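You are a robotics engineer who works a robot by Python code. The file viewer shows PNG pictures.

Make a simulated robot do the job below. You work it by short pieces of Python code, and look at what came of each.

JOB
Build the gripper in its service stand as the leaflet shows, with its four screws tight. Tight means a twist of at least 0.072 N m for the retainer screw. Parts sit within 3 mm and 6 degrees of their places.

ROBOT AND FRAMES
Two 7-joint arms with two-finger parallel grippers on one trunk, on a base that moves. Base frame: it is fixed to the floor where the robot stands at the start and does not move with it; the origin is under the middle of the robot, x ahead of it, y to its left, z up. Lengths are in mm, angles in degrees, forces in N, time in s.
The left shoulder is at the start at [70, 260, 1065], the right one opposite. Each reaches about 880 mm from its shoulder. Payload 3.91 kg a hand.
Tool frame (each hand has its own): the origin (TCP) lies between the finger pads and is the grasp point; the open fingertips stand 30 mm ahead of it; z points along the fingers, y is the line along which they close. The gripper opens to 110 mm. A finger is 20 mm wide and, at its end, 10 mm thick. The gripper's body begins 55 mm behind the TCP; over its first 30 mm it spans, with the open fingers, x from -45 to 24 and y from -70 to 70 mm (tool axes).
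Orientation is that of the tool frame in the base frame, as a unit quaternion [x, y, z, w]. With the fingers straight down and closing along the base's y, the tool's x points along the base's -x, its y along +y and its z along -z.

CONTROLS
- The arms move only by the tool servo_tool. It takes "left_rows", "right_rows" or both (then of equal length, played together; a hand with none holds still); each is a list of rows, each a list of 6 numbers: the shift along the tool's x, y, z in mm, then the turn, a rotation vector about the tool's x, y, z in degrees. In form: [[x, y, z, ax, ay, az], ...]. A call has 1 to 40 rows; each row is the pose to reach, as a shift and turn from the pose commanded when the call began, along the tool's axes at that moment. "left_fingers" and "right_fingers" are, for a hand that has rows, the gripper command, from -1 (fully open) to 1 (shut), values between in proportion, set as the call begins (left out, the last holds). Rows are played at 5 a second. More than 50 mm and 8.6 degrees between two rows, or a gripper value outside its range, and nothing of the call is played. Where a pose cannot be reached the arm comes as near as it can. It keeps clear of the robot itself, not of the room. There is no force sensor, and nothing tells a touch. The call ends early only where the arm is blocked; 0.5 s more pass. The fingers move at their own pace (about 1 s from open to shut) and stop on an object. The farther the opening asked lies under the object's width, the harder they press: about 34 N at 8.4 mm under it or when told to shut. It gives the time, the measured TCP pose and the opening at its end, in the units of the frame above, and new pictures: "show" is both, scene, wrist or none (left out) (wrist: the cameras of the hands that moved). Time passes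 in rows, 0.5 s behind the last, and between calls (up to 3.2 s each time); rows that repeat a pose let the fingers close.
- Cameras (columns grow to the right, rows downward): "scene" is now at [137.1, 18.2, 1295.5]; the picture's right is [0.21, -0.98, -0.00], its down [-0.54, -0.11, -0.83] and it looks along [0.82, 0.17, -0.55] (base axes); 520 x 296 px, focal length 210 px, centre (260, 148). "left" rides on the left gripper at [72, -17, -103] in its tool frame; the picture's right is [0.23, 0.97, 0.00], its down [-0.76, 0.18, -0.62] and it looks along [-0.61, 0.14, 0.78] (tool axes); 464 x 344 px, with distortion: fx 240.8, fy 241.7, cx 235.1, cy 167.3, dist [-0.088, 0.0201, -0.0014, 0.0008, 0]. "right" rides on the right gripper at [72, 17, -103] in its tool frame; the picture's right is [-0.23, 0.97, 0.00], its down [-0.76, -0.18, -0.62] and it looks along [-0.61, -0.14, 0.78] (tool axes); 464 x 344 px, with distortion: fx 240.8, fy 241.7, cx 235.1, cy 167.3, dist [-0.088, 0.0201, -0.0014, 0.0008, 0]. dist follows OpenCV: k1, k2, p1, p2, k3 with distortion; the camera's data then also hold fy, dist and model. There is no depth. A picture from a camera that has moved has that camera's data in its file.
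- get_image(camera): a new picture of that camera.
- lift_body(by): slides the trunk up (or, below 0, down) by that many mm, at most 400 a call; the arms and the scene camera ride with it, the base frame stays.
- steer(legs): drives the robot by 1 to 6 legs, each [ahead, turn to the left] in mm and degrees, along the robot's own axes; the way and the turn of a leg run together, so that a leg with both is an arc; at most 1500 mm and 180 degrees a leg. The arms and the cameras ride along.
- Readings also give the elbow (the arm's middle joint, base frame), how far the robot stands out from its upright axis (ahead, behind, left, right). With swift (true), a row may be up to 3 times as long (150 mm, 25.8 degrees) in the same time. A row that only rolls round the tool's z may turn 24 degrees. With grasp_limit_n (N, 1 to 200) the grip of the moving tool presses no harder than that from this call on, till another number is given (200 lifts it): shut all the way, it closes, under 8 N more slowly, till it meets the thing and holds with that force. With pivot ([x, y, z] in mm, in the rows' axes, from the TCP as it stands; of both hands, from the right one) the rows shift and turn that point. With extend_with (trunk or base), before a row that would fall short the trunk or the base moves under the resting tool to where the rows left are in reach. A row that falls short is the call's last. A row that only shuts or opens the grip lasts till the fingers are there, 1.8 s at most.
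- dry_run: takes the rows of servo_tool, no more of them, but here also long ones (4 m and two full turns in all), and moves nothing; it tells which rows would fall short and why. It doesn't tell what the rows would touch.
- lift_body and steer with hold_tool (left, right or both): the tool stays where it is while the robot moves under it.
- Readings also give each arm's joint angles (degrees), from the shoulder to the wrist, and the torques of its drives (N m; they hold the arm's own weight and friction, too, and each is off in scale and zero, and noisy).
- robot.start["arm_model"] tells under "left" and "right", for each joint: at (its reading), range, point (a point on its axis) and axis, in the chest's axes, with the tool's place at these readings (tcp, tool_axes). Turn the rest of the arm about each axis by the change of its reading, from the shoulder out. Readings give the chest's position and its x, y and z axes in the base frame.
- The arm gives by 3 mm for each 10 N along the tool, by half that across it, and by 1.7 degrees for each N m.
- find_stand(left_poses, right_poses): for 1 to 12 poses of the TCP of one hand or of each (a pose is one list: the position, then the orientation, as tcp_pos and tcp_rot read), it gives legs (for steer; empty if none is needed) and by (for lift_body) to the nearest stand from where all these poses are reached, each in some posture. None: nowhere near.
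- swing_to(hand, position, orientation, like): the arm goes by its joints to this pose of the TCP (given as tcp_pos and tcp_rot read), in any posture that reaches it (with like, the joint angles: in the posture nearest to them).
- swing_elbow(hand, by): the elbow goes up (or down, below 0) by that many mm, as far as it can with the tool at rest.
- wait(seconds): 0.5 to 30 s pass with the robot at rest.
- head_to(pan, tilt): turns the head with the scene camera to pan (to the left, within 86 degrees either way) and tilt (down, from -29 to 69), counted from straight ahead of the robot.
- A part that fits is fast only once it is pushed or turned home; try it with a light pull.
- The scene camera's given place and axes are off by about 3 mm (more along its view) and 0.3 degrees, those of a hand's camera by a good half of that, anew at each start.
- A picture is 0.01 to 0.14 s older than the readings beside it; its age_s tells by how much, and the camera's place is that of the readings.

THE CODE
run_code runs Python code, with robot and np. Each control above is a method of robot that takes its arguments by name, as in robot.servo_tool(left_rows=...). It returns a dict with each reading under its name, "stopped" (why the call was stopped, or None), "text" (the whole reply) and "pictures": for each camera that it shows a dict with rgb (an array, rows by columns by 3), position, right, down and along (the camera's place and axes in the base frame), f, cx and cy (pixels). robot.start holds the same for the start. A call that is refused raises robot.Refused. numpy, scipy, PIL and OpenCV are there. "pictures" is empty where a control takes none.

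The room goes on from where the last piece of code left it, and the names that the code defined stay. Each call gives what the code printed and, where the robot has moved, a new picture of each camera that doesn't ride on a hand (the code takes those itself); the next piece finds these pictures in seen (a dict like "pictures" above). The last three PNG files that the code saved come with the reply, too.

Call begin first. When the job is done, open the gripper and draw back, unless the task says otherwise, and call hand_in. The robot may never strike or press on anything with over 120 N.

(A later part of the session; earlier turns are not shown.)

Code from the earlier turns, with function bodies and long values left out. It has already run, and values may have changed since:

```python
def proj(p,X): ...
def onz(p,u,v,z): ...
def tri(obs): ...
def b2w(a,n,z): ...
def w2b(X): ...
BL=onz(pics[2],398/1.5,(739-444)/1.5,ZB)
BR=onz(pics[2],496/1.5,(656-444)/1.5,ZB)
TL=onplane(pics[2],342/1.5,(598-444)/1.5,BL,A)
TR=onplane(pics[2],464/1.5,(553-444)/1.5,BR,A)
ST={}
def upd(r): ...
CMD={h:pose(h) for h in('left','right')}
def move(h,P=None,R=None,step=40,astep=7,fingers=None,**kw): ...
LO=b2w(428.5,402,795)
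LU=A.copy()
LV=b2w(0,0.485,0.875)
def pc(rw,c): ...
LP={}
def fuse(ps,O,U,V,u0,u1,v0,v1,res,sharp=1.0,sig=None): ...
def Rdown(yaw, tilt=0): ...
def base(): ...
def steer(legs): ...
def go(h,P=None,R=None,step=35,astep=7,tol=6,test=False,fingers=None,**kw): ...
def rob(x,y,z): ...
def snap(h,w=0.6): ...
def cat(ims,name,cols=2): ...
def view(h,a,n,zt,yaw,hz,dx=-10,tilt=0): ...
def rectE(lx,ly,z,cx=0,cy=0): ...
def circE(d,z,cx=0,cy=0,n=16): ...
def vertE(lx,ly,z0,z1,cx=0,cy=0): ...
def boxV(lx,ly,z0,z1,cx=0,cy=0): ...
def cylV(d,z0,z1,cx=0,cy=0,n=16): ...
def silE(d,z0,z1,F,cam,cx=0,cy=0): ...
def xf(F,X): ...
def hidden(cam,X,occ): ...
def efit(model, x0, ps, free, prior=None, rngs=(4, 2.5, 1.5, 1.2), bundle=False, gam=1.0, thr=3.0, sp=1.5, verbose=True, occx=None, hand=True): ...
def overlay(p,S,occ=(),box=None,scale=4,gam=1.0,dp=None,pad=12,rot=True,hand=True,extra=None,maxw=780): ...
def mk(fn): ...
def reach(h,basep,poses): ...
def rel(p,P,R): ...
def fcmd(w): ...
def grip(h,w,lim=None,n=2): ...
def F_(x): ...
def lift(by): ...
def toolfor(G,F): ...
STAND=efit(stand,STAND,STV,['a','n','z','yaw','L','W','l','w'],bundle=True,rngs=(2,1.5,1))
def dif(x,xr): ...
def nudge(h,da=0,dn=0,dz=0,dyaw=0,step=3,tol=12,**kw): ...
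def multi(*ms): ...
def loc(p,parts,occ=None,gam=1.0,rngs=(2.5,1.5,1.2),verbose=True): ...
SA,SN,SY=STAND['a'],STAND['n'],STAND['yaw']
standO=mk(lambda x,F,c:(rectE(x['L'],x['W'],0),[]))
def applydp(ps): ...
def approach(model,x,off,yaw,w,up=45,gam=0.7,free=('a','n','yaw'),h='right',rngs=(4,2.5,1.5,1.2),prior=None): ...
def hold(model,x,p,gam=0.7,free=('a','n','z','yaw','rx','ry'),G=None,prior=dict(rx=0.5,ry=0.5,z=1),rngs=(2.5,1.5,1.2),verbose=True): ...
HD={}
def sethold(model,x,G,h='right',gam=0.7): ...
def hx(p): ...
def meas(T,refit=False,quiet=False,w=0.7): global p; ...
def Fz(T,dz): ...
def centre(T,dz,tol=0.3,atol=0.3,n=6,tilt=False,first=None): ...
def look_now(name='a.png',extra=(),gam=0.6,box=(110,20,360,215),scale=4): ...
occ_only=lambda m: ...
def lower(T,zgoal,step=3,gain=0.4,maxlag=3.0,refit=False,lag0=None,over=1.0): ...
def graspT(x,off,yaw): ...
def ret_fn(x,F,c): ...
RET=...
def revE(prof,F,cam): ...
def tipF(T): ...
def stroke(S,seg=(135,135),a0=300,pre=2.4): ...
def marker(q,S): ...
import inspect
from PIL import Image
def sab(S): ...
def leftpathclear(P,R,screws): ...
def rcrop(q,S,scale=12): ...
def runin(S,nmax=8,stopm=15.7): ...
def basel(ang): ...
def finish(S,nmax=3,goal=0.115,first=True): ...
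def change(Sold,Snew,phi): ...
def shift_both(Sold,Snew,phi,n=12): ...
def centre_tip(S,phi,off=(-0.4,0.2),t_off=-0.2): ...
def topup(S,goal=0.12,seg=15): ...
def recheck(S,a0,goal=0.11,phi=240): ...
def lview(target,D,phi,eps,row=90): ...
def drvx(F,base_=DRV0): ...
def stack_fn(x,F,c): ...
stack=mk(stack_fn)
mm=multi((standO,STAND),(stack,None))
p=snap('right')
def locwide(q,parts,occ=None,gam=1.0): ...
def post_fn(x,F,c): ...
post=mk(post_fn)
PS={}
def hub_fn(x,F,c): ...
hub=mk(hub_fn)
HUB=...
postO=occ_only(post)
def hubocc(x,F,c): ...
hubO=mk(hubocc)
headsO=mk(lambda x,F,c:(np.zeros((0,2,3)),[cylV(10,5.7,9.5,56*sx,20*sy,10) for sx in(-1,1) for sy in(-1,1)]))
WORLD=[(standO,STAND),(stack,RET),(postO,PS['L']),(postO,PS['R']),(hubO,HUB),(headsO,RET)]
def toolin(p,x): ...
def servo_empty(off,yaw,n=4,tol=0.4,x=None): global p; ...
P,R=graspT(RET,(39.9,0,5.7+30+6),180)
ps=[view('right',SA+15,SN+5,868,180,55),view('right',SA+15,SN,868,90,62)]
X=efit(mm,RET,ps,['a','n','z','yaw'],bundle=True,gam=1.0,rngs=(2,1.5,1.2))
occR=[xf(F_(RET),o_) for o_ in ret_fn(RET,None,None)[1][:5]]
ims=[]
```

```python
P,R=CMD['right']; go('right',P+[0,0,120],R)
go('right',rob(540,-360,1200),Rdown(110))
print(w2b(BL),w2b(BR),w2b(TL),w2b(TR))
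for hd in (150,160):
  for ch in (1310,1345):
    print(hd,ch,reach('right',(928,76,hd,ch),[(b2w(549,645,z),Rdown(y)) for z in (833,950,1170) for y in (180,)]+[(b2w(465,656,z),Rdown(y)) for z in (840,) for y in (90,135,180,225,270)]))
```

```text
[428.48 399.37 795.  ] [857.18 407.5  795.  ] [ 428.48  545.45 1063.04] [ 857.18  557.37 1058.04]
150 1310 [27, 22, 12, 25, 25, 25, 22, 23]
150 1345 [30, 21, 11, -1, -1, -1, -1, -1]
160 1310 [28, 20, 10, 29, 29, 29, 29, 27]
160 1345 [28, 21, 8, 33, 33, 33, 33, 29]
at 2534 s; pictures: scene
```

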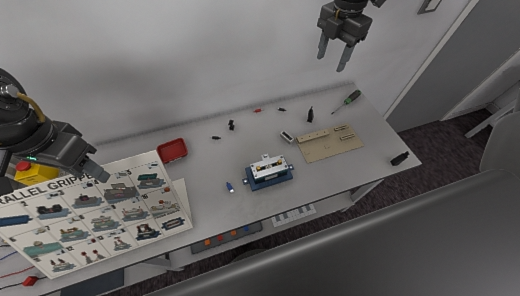

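```python
steer([[0,180-base()[2]],[62,0]])
steer([[0,160-base()[2]]])
lift(1325-ST['chest position'][2])
print(w2b(CMD['right'][0]),w2b(np.array(ST['right_elbow'])),ST['right_joint angles'])
go('right',b2w(530,665,1150),Rdown(180))
p=snap('right'); print(ST['right_joint angles'],w2b(np.array(ST['right_elbow'])))
Image.fromarray(p['rgb']).resize((1392,1032),Image.BICUBIC).rotate(180).save('r.png')
```

```text
base a,n,heading(from +a toward bench) [ 924.    77.9 -179.8] [616.7, -699.0, 126.3]
Traceback (most recent call last):
  File "code200", line 2, in <module>
    steer([[0,160-base()[2]]])
    ~~~~~^^^^^^^^^^^^^^^^^^^^^
  File "code27", line 8, in steer
    r=upd(robot.steer(legs=[[float(a),float(b)] for a,b in legs]));
          ~~~~~~~~~~~^^^^^^^^^^^^^^^^^^^^^^^^^^^^^^^^^^^^^^^^^^^^
Refused: 339.76585849393996 is not a number from -180 to 180
at 2540 s; pictures: scene
```

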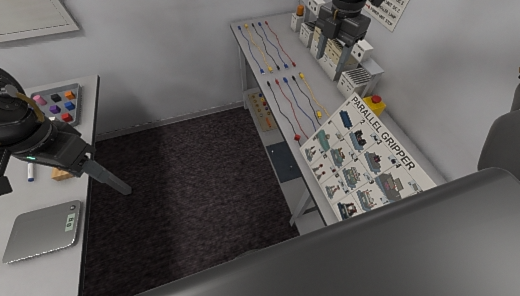

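```python
wrap=lambda a:(a+180)%360-180
def turnto(h): return steer([[0,wrap(h-base()[2])]])
turnto(160)
lift(1325-ST['chest position'][2])
print(w2b(CMD['right'][0]),w2b(np.array(ST['right_elbow'])),ST['right_joint angles'])
go('right',b2w(530,665,1150),Rdown(180))
p=snap('right'); print(ST['right_joint angles'],w2b(np.array(ST['right_elbow'])))
Image.fromarray(p['rgb']).resize((1392,1032),Image.BICUBIC).rotate(180).save('r.png')
```

```text
base a,n,heading(from +a toward bench) [926.6  77.5 160.4] [613.8, -701.6, 106.8]
chest z 1326.3
[ 538.6   597.75 1183.1 ] [ 774.12  639.65 1490.2 ] [125.3, 39.0, -127.4, 96.1, -73.8, 25.3, 31.8]
[120.7, 40.5, -131.7, 84.3, -71.7, 24.6, 19.9] [ 767.63  650.75 1463.  ]
at 2546 s; pictures: scene, r.png
```

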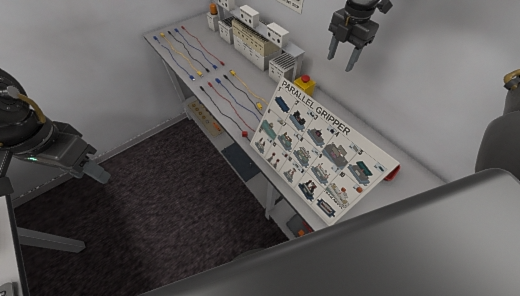

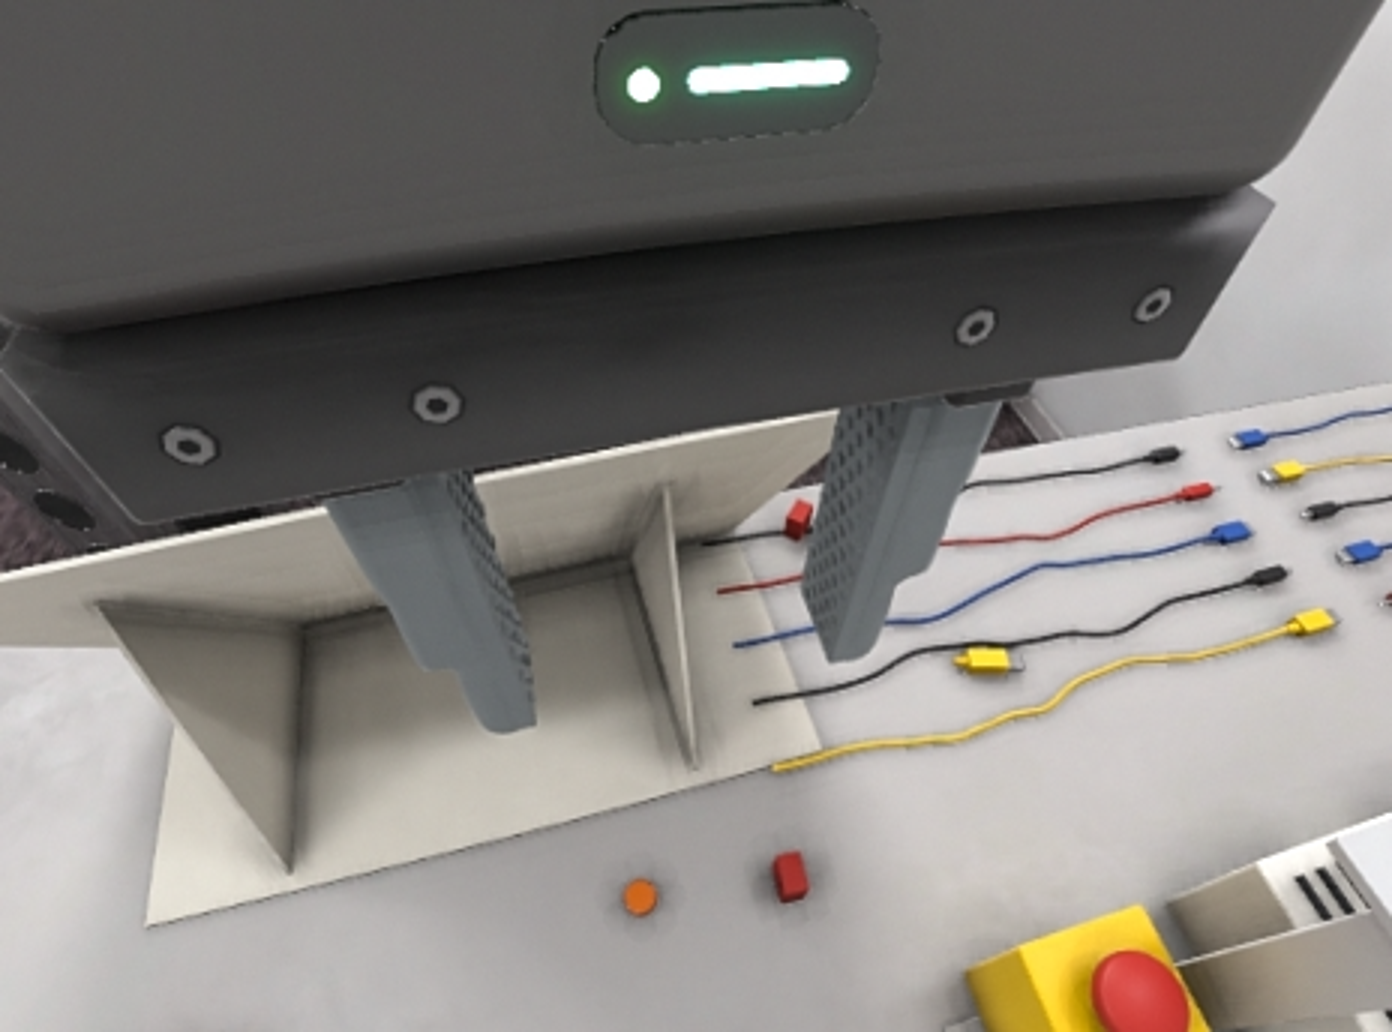

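```python
grip('right',60)
go('right',b2w(549,660,960),Rdown(180))
CV2=[view('right',549,648,805,180,65)]
print(ST['right_joint angles'],w2b(np.array(ST['right_elbow'])))
CV2.append(view('right',549,655,805,130,75))
CV2.append(view('right',549,655,805,230,75))
PV1=[view('right',465,660,815,230,75),view('right',465,660,815,180,70),view('right',465,660,815,130,75)]
print(ST['right_joint angles'],w2b(np.array(ST['right_elbow'])))
def cropat(q,X,r=35,scale=7,gam=0.8):
    u=proj(q,X)[0].astype(int); im=q['rgb'][max(u[1]-r,0):u[1]+r,max(u[0]-r,0):u[0]+r]
    return Image.fromarray((255*(im/255.)**gam).astype(np.uint8)).resize((im.shape[1]*scale,im.shape[0]*scale),Image.BICUBIC).rotate(180)
cat([cropat(q,b2w(549,645,806)) for q in CV2]+[cropat(q,b2w(465,656,812)) for q in PV1],'a.png',3)
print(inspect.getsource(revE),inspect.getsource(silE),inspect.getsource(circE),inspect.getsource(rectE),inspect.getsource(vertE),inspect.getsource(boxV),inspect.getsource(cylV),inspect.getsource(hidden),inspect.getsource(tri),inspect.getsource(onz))
```

```text
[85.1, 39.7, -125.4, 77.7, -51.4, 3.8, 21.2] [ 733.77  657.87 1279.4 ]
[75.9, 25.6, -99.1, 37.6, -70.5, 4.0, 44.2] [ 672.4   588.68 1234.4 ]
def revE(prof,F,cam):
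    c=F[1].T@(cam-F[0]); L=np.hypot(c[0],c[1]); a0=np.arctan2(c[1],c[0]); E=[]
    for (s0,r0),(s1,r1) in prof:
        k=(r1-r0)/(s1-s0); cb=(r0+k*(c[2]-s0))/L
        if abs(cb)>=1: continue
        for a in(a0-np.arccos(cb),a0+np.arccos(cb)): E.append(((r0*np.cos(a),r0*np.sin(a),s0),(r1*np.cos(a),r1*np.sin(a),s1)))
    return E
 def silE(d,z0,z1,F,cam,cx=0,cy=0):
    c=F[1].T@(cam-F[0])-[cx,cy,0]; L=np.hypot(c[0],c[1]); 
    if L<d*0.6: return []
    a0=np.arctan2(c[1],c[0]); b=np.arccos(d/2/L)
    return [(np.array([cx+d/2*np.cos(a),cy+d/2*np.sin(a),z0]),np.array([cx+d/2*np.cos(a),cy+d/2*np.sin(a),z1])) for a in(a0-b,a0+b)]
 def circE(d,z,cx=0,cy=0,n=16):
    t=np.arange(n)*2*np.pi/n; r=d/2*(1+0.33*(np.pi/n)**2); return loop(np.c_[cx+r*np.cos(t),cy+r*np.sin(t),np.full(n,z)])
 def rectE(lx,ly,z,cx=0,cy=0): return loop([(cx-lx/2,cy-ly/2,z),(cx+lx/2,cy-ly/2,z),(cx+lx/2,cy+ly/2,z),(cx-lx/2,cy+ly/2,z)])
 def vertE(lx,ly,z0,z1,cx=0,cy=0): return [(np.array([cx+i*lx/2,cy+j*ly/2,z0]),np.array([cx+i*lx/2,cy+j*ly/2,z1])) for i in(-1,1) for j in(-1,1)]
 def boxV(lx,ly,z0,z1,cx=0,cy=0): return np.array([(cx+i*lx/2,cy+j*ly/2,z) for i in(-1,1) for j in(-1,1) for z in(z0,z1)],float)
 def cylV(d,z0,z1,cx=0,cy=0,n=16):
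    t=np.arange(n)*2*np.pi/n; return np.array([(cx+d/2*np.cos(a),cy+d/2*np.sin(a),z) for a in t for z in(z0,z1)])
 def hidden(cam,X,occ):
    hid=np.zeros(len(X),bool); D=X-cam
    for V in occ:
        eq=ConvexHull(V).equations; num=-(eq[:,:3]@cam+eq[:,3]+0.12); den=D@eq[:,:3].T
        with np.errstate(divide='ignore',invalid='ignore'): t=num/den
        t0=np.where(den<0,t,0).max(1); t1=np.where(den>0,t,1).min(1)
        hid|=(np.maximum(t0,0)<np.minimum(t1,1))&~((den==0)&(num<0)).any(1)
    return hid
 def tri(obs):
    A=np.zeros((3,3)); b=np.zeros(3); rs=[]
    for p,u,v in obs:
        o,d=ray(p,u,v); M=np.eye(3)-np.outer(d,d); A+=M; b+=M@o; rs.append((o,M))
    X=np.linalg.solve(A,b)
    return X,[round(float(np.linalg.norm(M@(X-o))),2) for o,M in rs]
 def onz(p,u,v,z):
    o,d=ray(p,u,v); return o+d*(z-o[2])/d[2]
at 2564 s; pictures: scene, a.png
```

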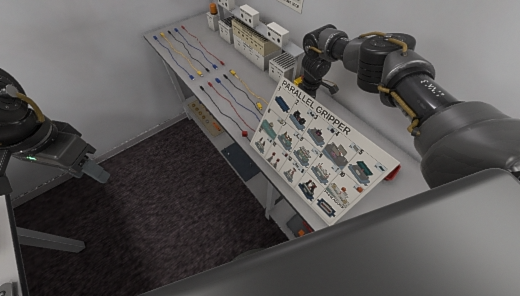

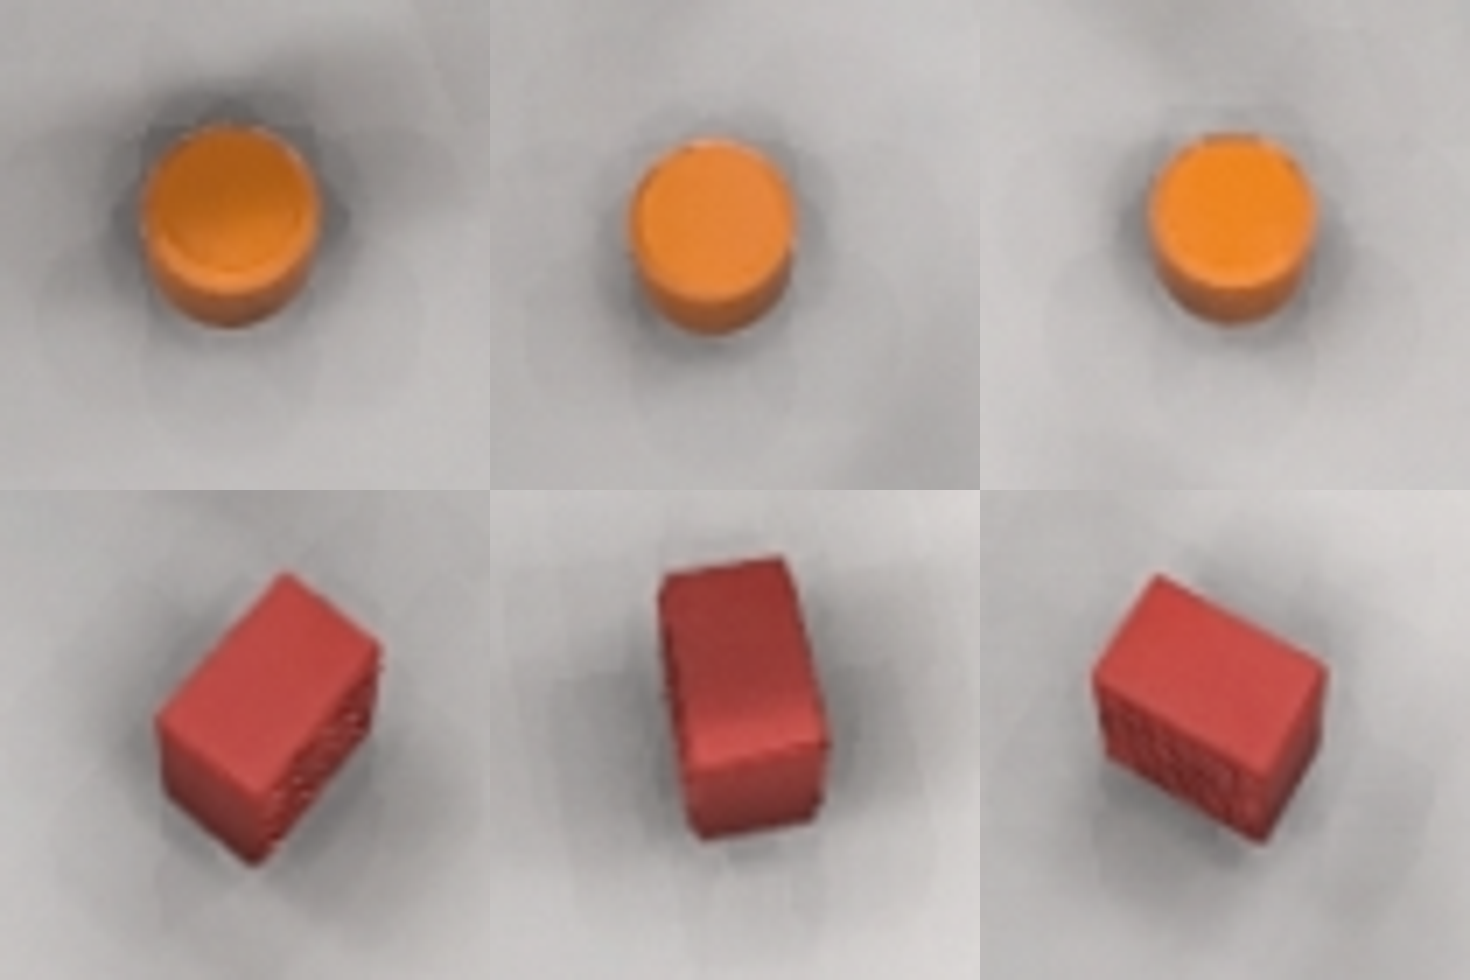

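```python
def cap_fn(x,F,c):
    d,H,ch=x['d'],x['H'],x['ch']
    E=circE(d,0,n=24)+silE(d,0.5,H-ch,F,c)+circE(d-2*ch,H,n=24)
    cc=F[1].T@(c-F[0]); a0=np.arctan2(cc[1],cc[0])
    E=[e for e in E[:24] if np.cos(np.arctan2(e[0][1]+e[1][1],e[0][0]+e[1][0])-a0)>0.1]+E[24:-24]+[e for e in circE(d-ch*0.6,H-ch*0.3,n=24) if np.cos(np.arctan2(e[0][1]+e[1][1],e[0][0]+e[1][0])-a0)<0.1]
    return E,[np.vstack([cylV(d-0.3,0.05,H-ch),cylV(d-2*ch,0,H-0.3)])]
cap=mk(cap_fn)
CAP=efit(cap,dict(a=549,n=645,z=799.7,yaw=0,d=18,H=13,ch=1.2),CV2,['a','n','d','H'],bundle=True,rngs=(5,3,2,1.2))
ims=[overlay(q,*cap(CAP,q),scale=None,dp=efit.dp[i],maxw=500) for i,q in enumerate(CV2)]
def pad_fn(x,F,c):
    l,w,H,ch=x['l'],x['w'],x['H'],x['ch']
    return vertE(l-0.4,w-0.4,1,H-1)+rectE(l-ch,w-ch,H-ch/2)+rectE(l,w,0),[boxV(l-0.8,w-0.8,0.05,H-0.6)]
pad=mk(pad_fn)
PAD1=efit(pad,dict(a=465,n=656,z=799.7,yaw=0,l=14,w=21,H=25,ch=0.6),PV1,['a','n','yaw','l','w','H'],bundle=True,rngs=(6,4,2.5,1.5,1.2))
ims+=[overlay(q,*pad(PAD1,q),scale=None,dp=efit.dp[i],maxw=500) for i,q in enumerate(PV1)]
cat(ims,'a.png',3)
```

```text
n 77 med px 0.18 a=549.30±0.31 n=642.91±0.39 d=18.36±0.45 H=10.47±1.32
n 288 med px 0.14 a=462.96±0.28 n=653.61±0.31 yaw=-2.65±0.55 l=14.37±0.15 w=21.95±0.20 H=24.04±0.46
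at 2564 s; pictures: a.png
```

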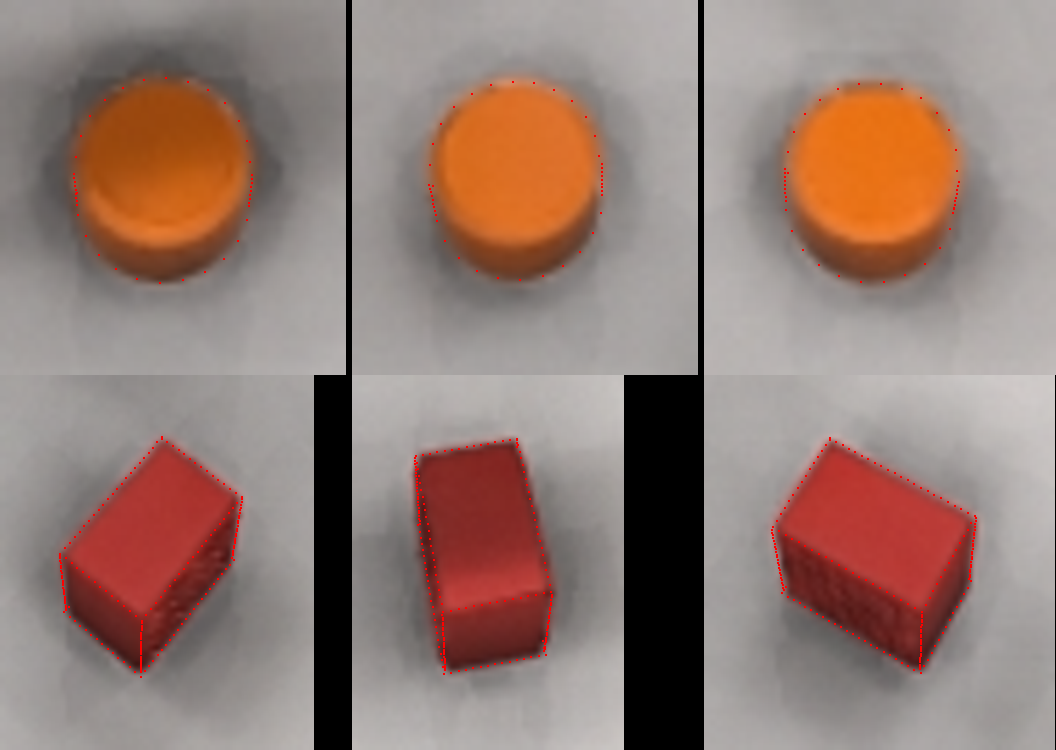

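```python
CAP.update(d=18.1,H=11.5)
go('right',b2w(549,650,900),Rdown(180),fingers=fcmd(36))
x2,p2=approach(cap,CAP,(0,0,33),180,36,up=35,gam=1.0,free=('a','n')) if False else (None,None)
P,R=graspT(CAP,(0,0,33),180)
go('right',P+[0,0,30],R); p=snap('right'); x1=efit(cap,CAP,[p],['a','n'],rngs=(5,3,2,1.2))
P,R=rel(p,*graspT(x1,(0,0,33),180)); go('right',P+[0,0,8],R,step=10); go('right',P,R,step=3)
p=snap('right'); x2=efit(cap,x1,[p],['a','n','H','d'],rngs=(3,2,1.2)); print(toolin(p,x2),w2b(p['T'][0]))
cat([overlay(p,*cap(x2,p),box=(170,60,310,180),scale=6)],'a.png')
```

```text
n 26 med px 0.09 a=549.36±0.24 n=643.11±0.21
n 30 med px 0.16 a=548.68±0.19 n=642.63±0.42 H=10.64±1.15 d=18.48±0.47
[ 0.57  0.29 33.96] [549.24 642.92 833.66]
at 2570 s; pictures: scene, a.png
```

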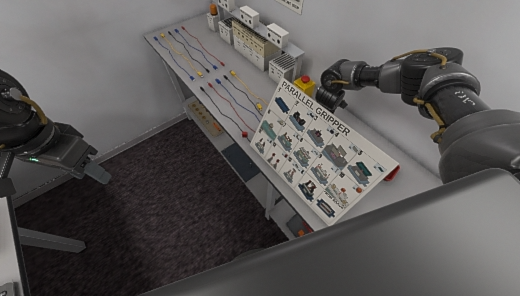

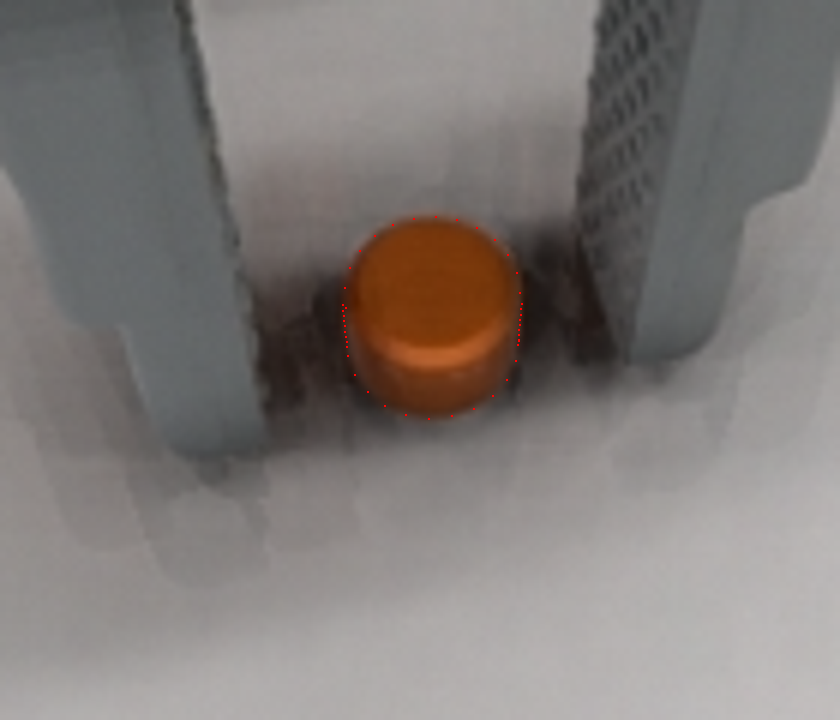

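```python
nudge('right',da=-0.4,dz=-1.5)
print(grip('right',0,lim=25,n=4))
p=snap('right'); CAP.update(d=18.2,H=11)
x3,G=hold(cap,dict(x2,d=18.2,H=11),p,gam=1.0,free=('a','n'))
ims=[overlay(p,*cap(x3,p),box=(190,70,290,160),scale=7)]
nudge('right',dz=40,step=8)
p=snap('right'); x4,G2=hold(cap,x3,p,gam=1.0,free=('a','n'),G=G)
ims.append(overlay(p,*cap(x4,p),box=(190,70,290,160),scale=7))
cat(ims,'a.png'); sethold(cap,x4,G2,gam=1.0)
```

```text
16.8
n 15 med px 0.11 a=548.29±0.37 n=643.07±0.23
in hand (array([-0.57, -0.2 , 32.26]), array([-0.06,  0.35, 89.94])) 16.8
n 17 med px 0.10 a=549.12±0.29 n=643.48±0.20
in hand (array([-0.76, -0.05, 32.26]), array([-0.06,  0.35, 89.94])) 16.8
at 2576 s; pictures: scene, a.png
```

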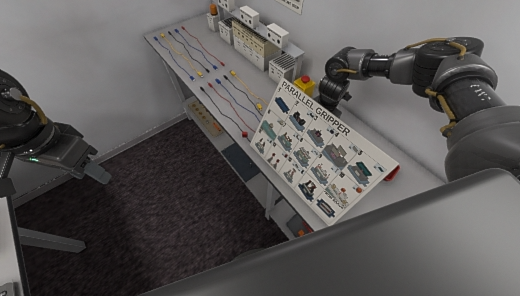

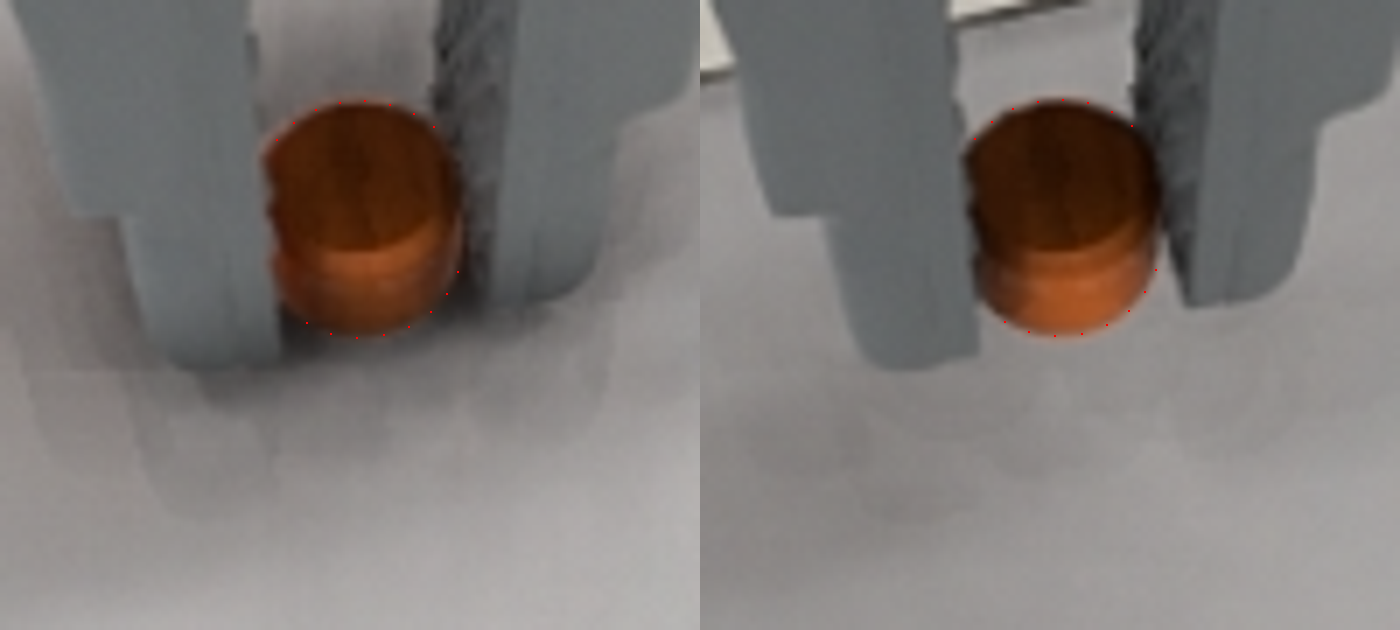

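```python
go('right',b2w(549,660,960),Rdown(180)); go('right',b2w(545,655,1185),Rdown(180))
go('right',rob(540,-360,1185),Rdown(180))
turnto(90)
lift(1340-ST['chest position'][2])
go('right',b2w(SA+20,SN+20,1020),Rdown(120))
ps=[view('right',SA,SN,872,90,60,dx=-25),view('right',SA,SN,872,20,60,dx=-25),view('right',SA,SN,872,250,60,dx=-25),view('right',SA,SN,872,180,60,dx=-25)]
for q in ps: locwide(q,WORLD,cap(hx(q),q)[1])
cat([cropat(q,xf(F_(RET),[0,0,12]),r=22,scale=11) for q in ps],'a.png',4)
```

```text
base a,n,heading(from +a toward bench) [927.1  77.   89.2] [610.0, -700.6, 35.4]
chest z 1341.8
locwide 515 0.14 [-1.6 -0.3 -0.7]
locwide 566 0.15 [ 0.3  0.1 -0.4]
locwide 473 0.19 [-0.5  0.5 -0.2]
locwide 606 0.12 [ 0.6  0.4 -0.4]
at 2604 s; pictures: scene, a.png
```

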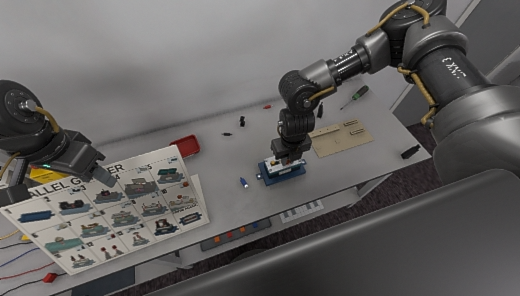

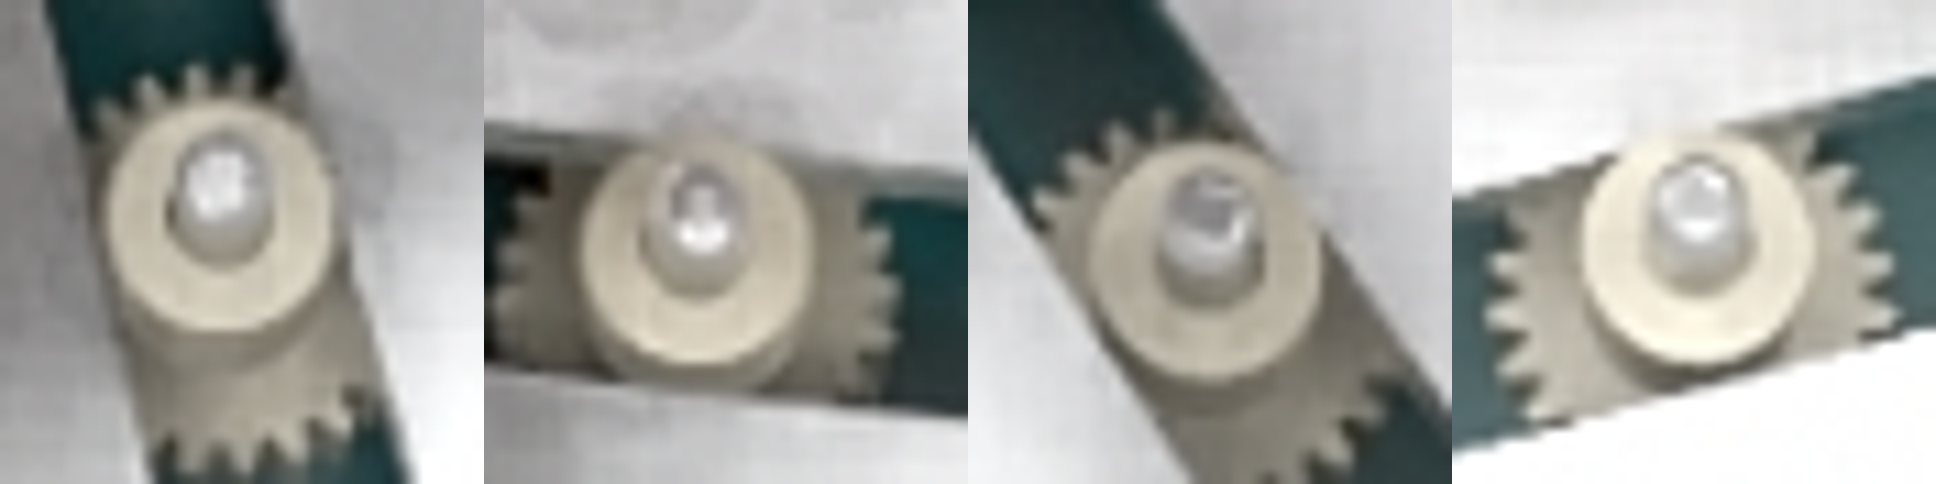

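```python
X=efit(mm,RET,ps,['a','n','z','yaw'],bundle=True,gam=1.0,rngs=(2,1.5,1.2),occx=None); applydp(ps); print(dif(X,RET)); RET.update(a=X['a'],n=X['n'],yaw=X['yaw'])
HUB.update(efit(hub,HUB,ps,['a','n','z','d'],rngs=(2,1.2),occx=[xf(F_(HUB),cylV(7,0,9))]))
print('hub',F_(RET)[1].T@(F_(HUB)[0]-F_(RET)[0]))
def tip_fn(x,F,c):
    cc=F[1].T@(c-F[0]); a0=np.arctan2(cc[1],cc[0]); far=lambda E,s:[e for e in E if s*np.cos(np.arctan2(e[0][1]+e[1][1],e[0][0]+e[1][0])-a0)<0]
    return silE(x['d'],0.5,x['H']-1.2,F,c)+far(circE(x['d']-1.2,x['H']-0.4,n=12),1)+far(circE(x['d']+0.3,0,n=12),-1),[]
tipm=mk(tip_fn)
TIP=efit(tipm,dict(HUB,d=6,H=7.5),ps,['a','n','H','d'],rngs=(1.5,1.2),thr=2)
print('tip',F_(RET)[1].T@(F_(TIP)[0]-F_(RET)[0]))
cat([overlay(q,*multi((hub,HUB),(tipm,TIP))({},q),scale=None,maxw=500,pad=6) for q in ps],'a.png',4)
```

```text
n 2400 med px 0.16 a=1145.07±0.09 n=514.54±0.08 z=862.85±0.17 yaw=0.91±0.05
(array([-0.01, -0.22,  0.02]), array([0., 0., 0.]))
n 96 med px 0.16 a=1143.91±0.10 n=514.59±0.11 z=872.74±0.37 d=14.05±0.15
hub [-1.16  0.07  9.9 ]
n 56 med px 0.26 a=1143.89±0.16 n=514.56±0.15 H=5.72±1.03 d=6.65±0.24
tip [-1.18  0.04  9.9 ]
at 2604 s; pictures: a.png
```

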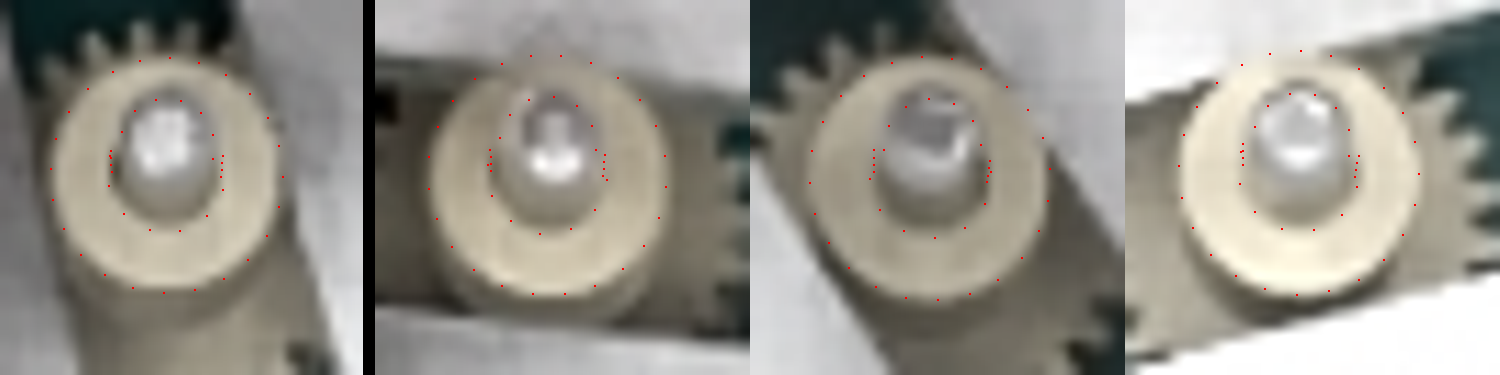

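```python
TIP.update(H=7,d=6)
p=ps[-1]; x4,G2=hold(cap,hx(p),p,gam=1.0,free=('a','n'),G=HD['G']); HD['G']=G2
TC=dict(hx(p),a=TIP['a'],n=TIP['n'],z=872,rx=0,ry=0)
P,R=toolfor(HD['G'],Fz(TC,20)); go('right',P,R,step=10); meas(TC)
d,e,lag=centre(TC,10.5,tol=0.3,atol=5)
look_now(box=(170,50,310,170),scale=7,gam=1,extra=[(hub,HUB)])
```

```text
n 17 med px 0.13 a=1145.03±0.31 n=487.47±0.20
in hand (array([-0.74, -0.07, 32.26]), array([-0.06,  0.35, 89.94])) 16.8
d [ 0.55 -2.   20.73] e [-0.07 -0.29 -0.02] lag [ 0.4 -2.   0.7] J [22.45, 0.39, 4.65, 1.58] n 652 0.13 sh 0.6 
d [ 0.55 -2.04 20.64] e [-0.05 -0.29 -0.03] lag [ 0.4 -2.   0.6] J [22.57, -0.2, 5.32, 1.24] n 654 0.14 sh 0.5 
d [ 0.22  0.22 10.04] e [-0.06 -0.33 -0.  ] lag [ 0.6 -1.8  0.2] J [22.71, 0.88, 4.97, 2.4] n 683 0.12 sh 0.6
at 2608 s; pictures: scene, a.png
```

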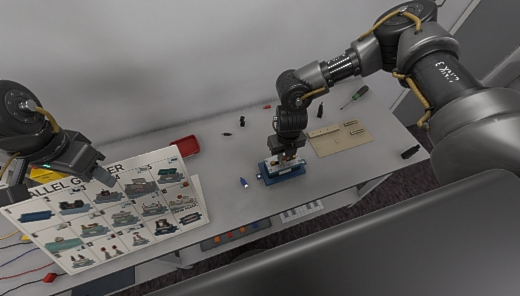

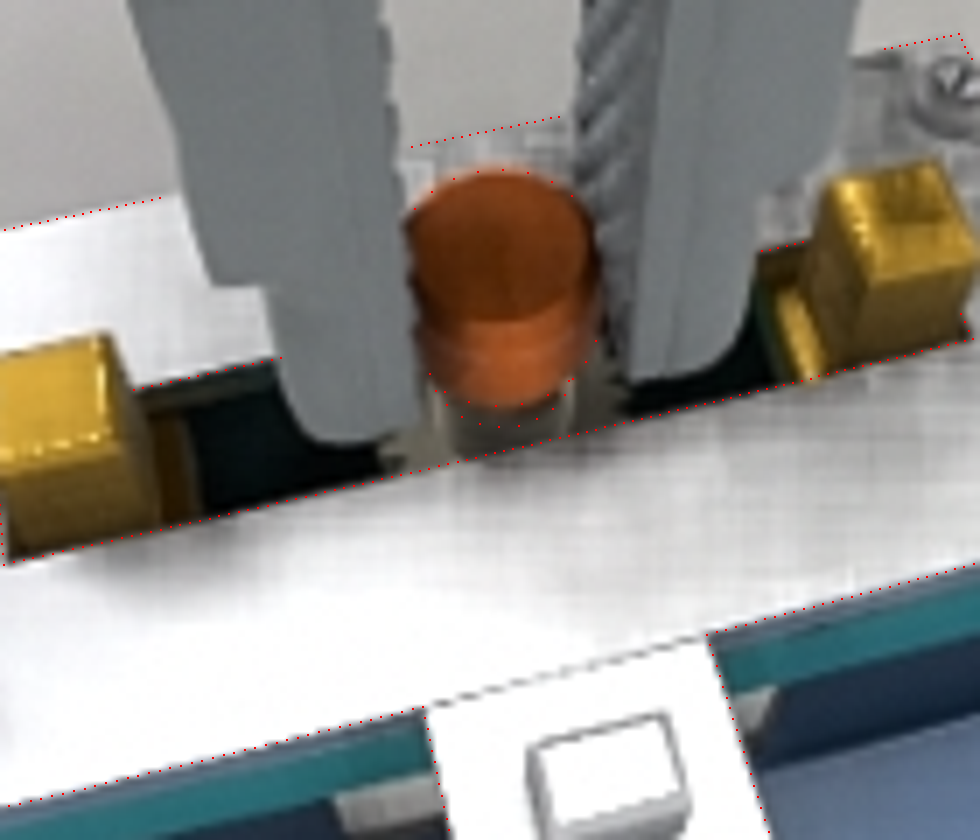

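```python
d,e,lag=lower(TC,-1.0,step=1.8,gain=0.5,maxlag=2.6)
look_now(box=(170,50,310,170),scale=7,gam=1,extra=[(hub,HUB)])
```

```text
d [0.17 0.42 7.84] e [-0.05 -0.31  0.  ] lag [ 0.7 -1.5 -0.2] J [22.88, 0.47, 4.87, 1.59] n 684 0.13 sh 0.4 
d [-0.64  0.45  6.08] e [-0.07  0.11  0.01] lag [ 0.2 -1.2 -0.2] J [22.17, -0.37, 5.11, 2.0] n 702 0.15 sh 0.3 
d [-0.51  0.63  4.92] e [-0.    0.07 -0.01] lag [-0.  -0.9  0.5] J [22.32, -0.32, 5.31, 1.86] n 707 0.13 sh 0.3 
d [0.31 0.44 2.65] e [0.02 0.04 0.01] lag [ 0.5 -0.7 -0. ] J [22.79, 0.95, 4.42, 2.79] n 718 0.13 sh 1.5 
d [-0.12 -0.5   1.24] e [0.02 0.04 0.01] lag [ 0.2 -1.5  0.4] J [22.35, 0.25, 5.14, 1.85] n 727 0.16 sh 0.6 
d [-0.07 -0.19  0.24] e [-0.02  0.1  -0.02] lag [ 0.3 -1.4  1.2] J [21.81, 0.37, 5.02, 1.77] n 703 0.14 sh 0.5 
d [-0.09 -0.2   0.17] e [ 0.05  0.06 -0.02] lag [ 0.2 -1.5  2.6] J [19.93, -0.02, 4.31, 1.75] n 705 0.15 sh 0.4 
d [-0.13 -0.11  0.17] e [ 0.1  -0.01 -0.05] lag [ 0.1 -1.6  4.1] J [18.29, 0.18, 3.65, 1.86] n 701 0.15 sh 0.8 
lag0 0.2
at 2618 s; pictures: scene, a.png
```

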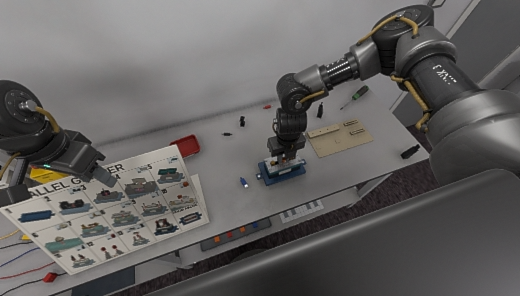

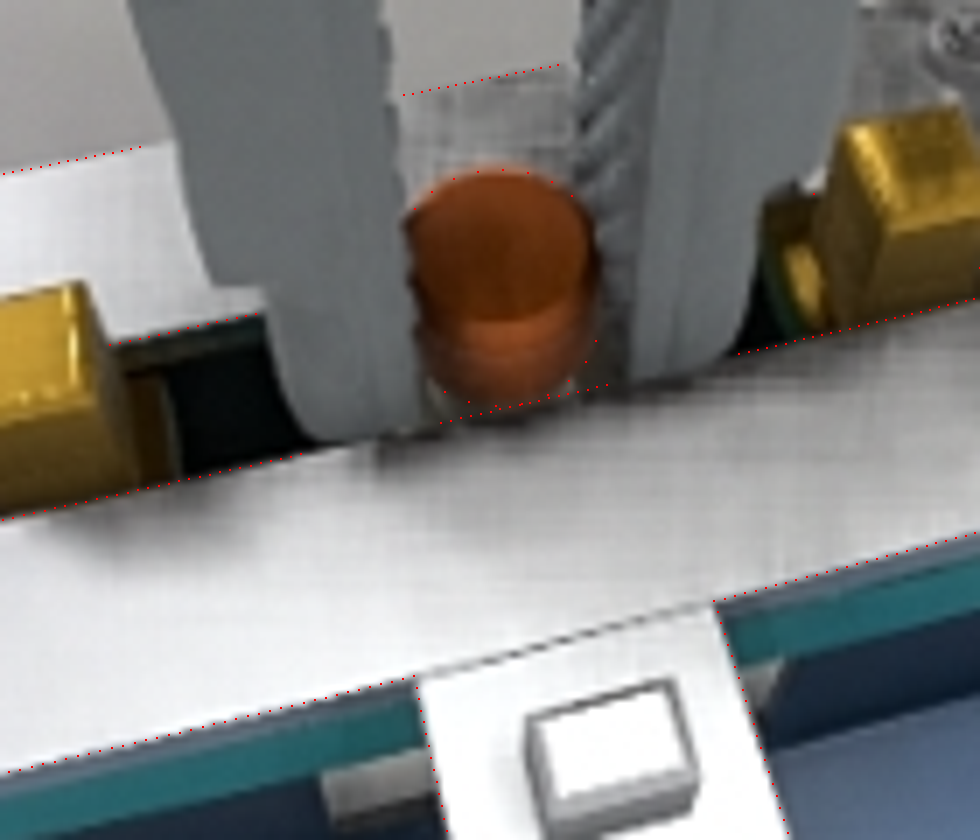

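```python
nudge('right',dz=-3,step=1.5); d,e,lag=meas(TC,refit=True)
nudge('right',dz=lag[2]-0.2,step=1.5); d,e,lag=meas(TC,refit=True)
for i in range(2):
    nudge('right',dz=1.2,step=1.2); d,e,lag=meas(TC,refit=True)
```

```text
d [-0.25 -0.06 -0.15] e [ 0.21  0.05 -0.03] lag [-0.  -1.6  6.8] J [15.61, -0.4, 2.75, 0.94] n 704 0.16 sh 0.6  refit [-0.36 -0.09 -0.15] [ 0.21  0.04 -0.08]
d [-0.05  0.34  0.38] e [ 0.04  0.06 -0.03] lag [ 0.2 -1.1  0.7] J [21.58, -1.03, 5.16, 1.69] n 698 0.15 sh 0.4  refit [-0.01  0.34  0.35] [ 0.03  0.05 -0.03]
d [-0.06  0.5   0.46] e [-0.02  0.08 -0.01] lag [ 0.2 -0.9 -0.4] J [22.97, -0.62, 4.81, 2.49] n 686 0.14 sh 0.5  refit [-0.16  0.55  0.5 ] [-0.02  0.08 -0.02]
d [-0.04  0.47  0.78] e [0.03 0.06 0.01] lag [ 0.2 -0.9 -1.3] J [24.86, -0.21, 6.46, 1.86] n 696 0.21 sh 0.8  refit [-0.02  0.52  0.79] [0.03 0.05 0.01]
at 2623 s; pictures: scene
```

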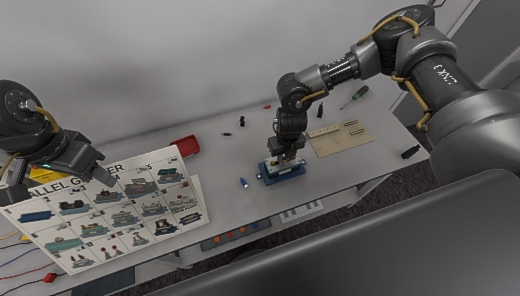

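```python
nudge('right',dz=-3.5,step=1.5); d,e,lag=meas(TC)
CAPF=hx(p)
grip('right',34,lim=200,n=3)
nudge('right',dz=35,step=6); grip('right',60)
ps=[view('right',SA,SN,872,180,66,dx=-20),view('right',SA,SN,872,90,66,dx=-20)]
capO=occ_only(cap)
WORLD=[(standO,STAND),(stack,RET),(postO,PS['L']),(postO,PS['R']),(capO,CAPF),(headsO,RET)]
for q in ps: locwide(q,WORLD)
X=efit(mm,RET,ps,['a','n','z','yaw','rx','ry'],bundle=True,gam=1.0,rngs=(2,1.5,1.2)); applydp(ps); print(dif(X,RET)); RET.update(a=X['a'],n=X['n'],yaw=X['yaw'])
CAPF.update(efit(cap,dict(CAPF,rx=0,ry=0),ps,['a','n','z'],rngs=(2,1.2))); print(F_(RET)[1].T@(F_(CAPF)[0]-F_(RET)[0]))
cat([overlay(q,*multi((standO,STAND),(stack,RET),(cap,CAPF))({},q),box=(130,0,350,180),scale=3.5) for q in ps],'a.png')
```

```text
d [-0.09  0.43  0.29] e [ 0.06 -0.04 -0.02] lag [ 0.1 -1.   1.7] J [21.03, 0.61, 4.99, 2.05] n 684 0.24 sh 1.3 
locwide 596 0.13 [0.2 0.7 0.5]
locwide 557 0.14 [-0.8 -1.4 -0.5]
n 1308 med px 0.15 a=1145.10±0.13 n=514.54±0.09 z=862.94±0.23 yaw=0.99±0.06 rx=0.02±0.26 ry=-0.06±0.18
(array([0.03, 0.  , 0.11]), array([ 0.02, -0.06,  0.08]))
n 50 med px 0.20 a=1144.00±0.20 n=515.12±0.16 z=873.68±0.57
[-1.08  0.6  10.85]
at 2634 s; pictures: scene, a.png
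```

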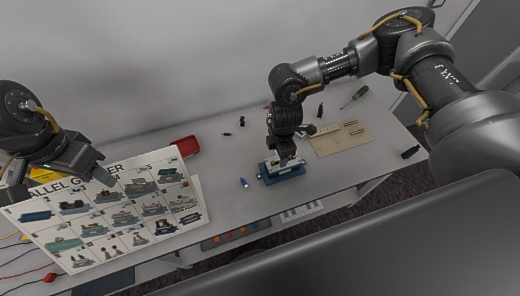

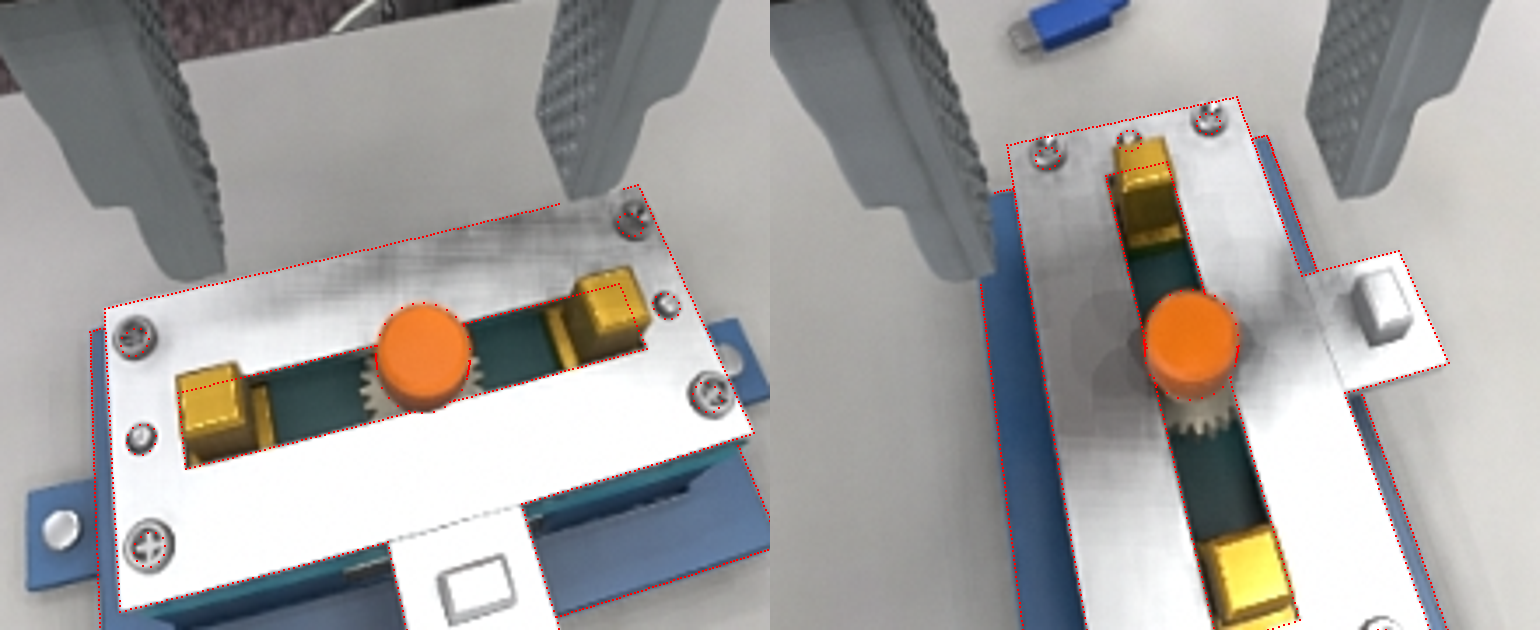

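```python
P,R=CMD['right']; go('right',P+[0,0,120],R)
go('right',rob(430,-250,1130),Rdown(90))
turnto(0); steer([[1300-base()[0],0]]); turnto(55)
r=robot.head_to(pan=-15,tilt=55); upd(r)
go('right',b2w(1680,410,1010),Rdown(90))
p=snap('right')
Image.fromarray(p['rgb']).resize((1392,1032),Image.BICUBIC).rotate(180).save('r.png')
```

```text
base a,n,heading(from +a toward bench) [926.8  78.2  -0.2] [614.1, -700.2, -54.0]
base a,n,heading(from +a toward bench) [1294.2   75.4   -0.4] [830.9, -995.5, -54.3]
base a,n,heading(from +a toward bench) [1294.1   75.6   55.2] [825.8, -994.8, 1.8]
at 2651 s; pictures: scene, r.png
```

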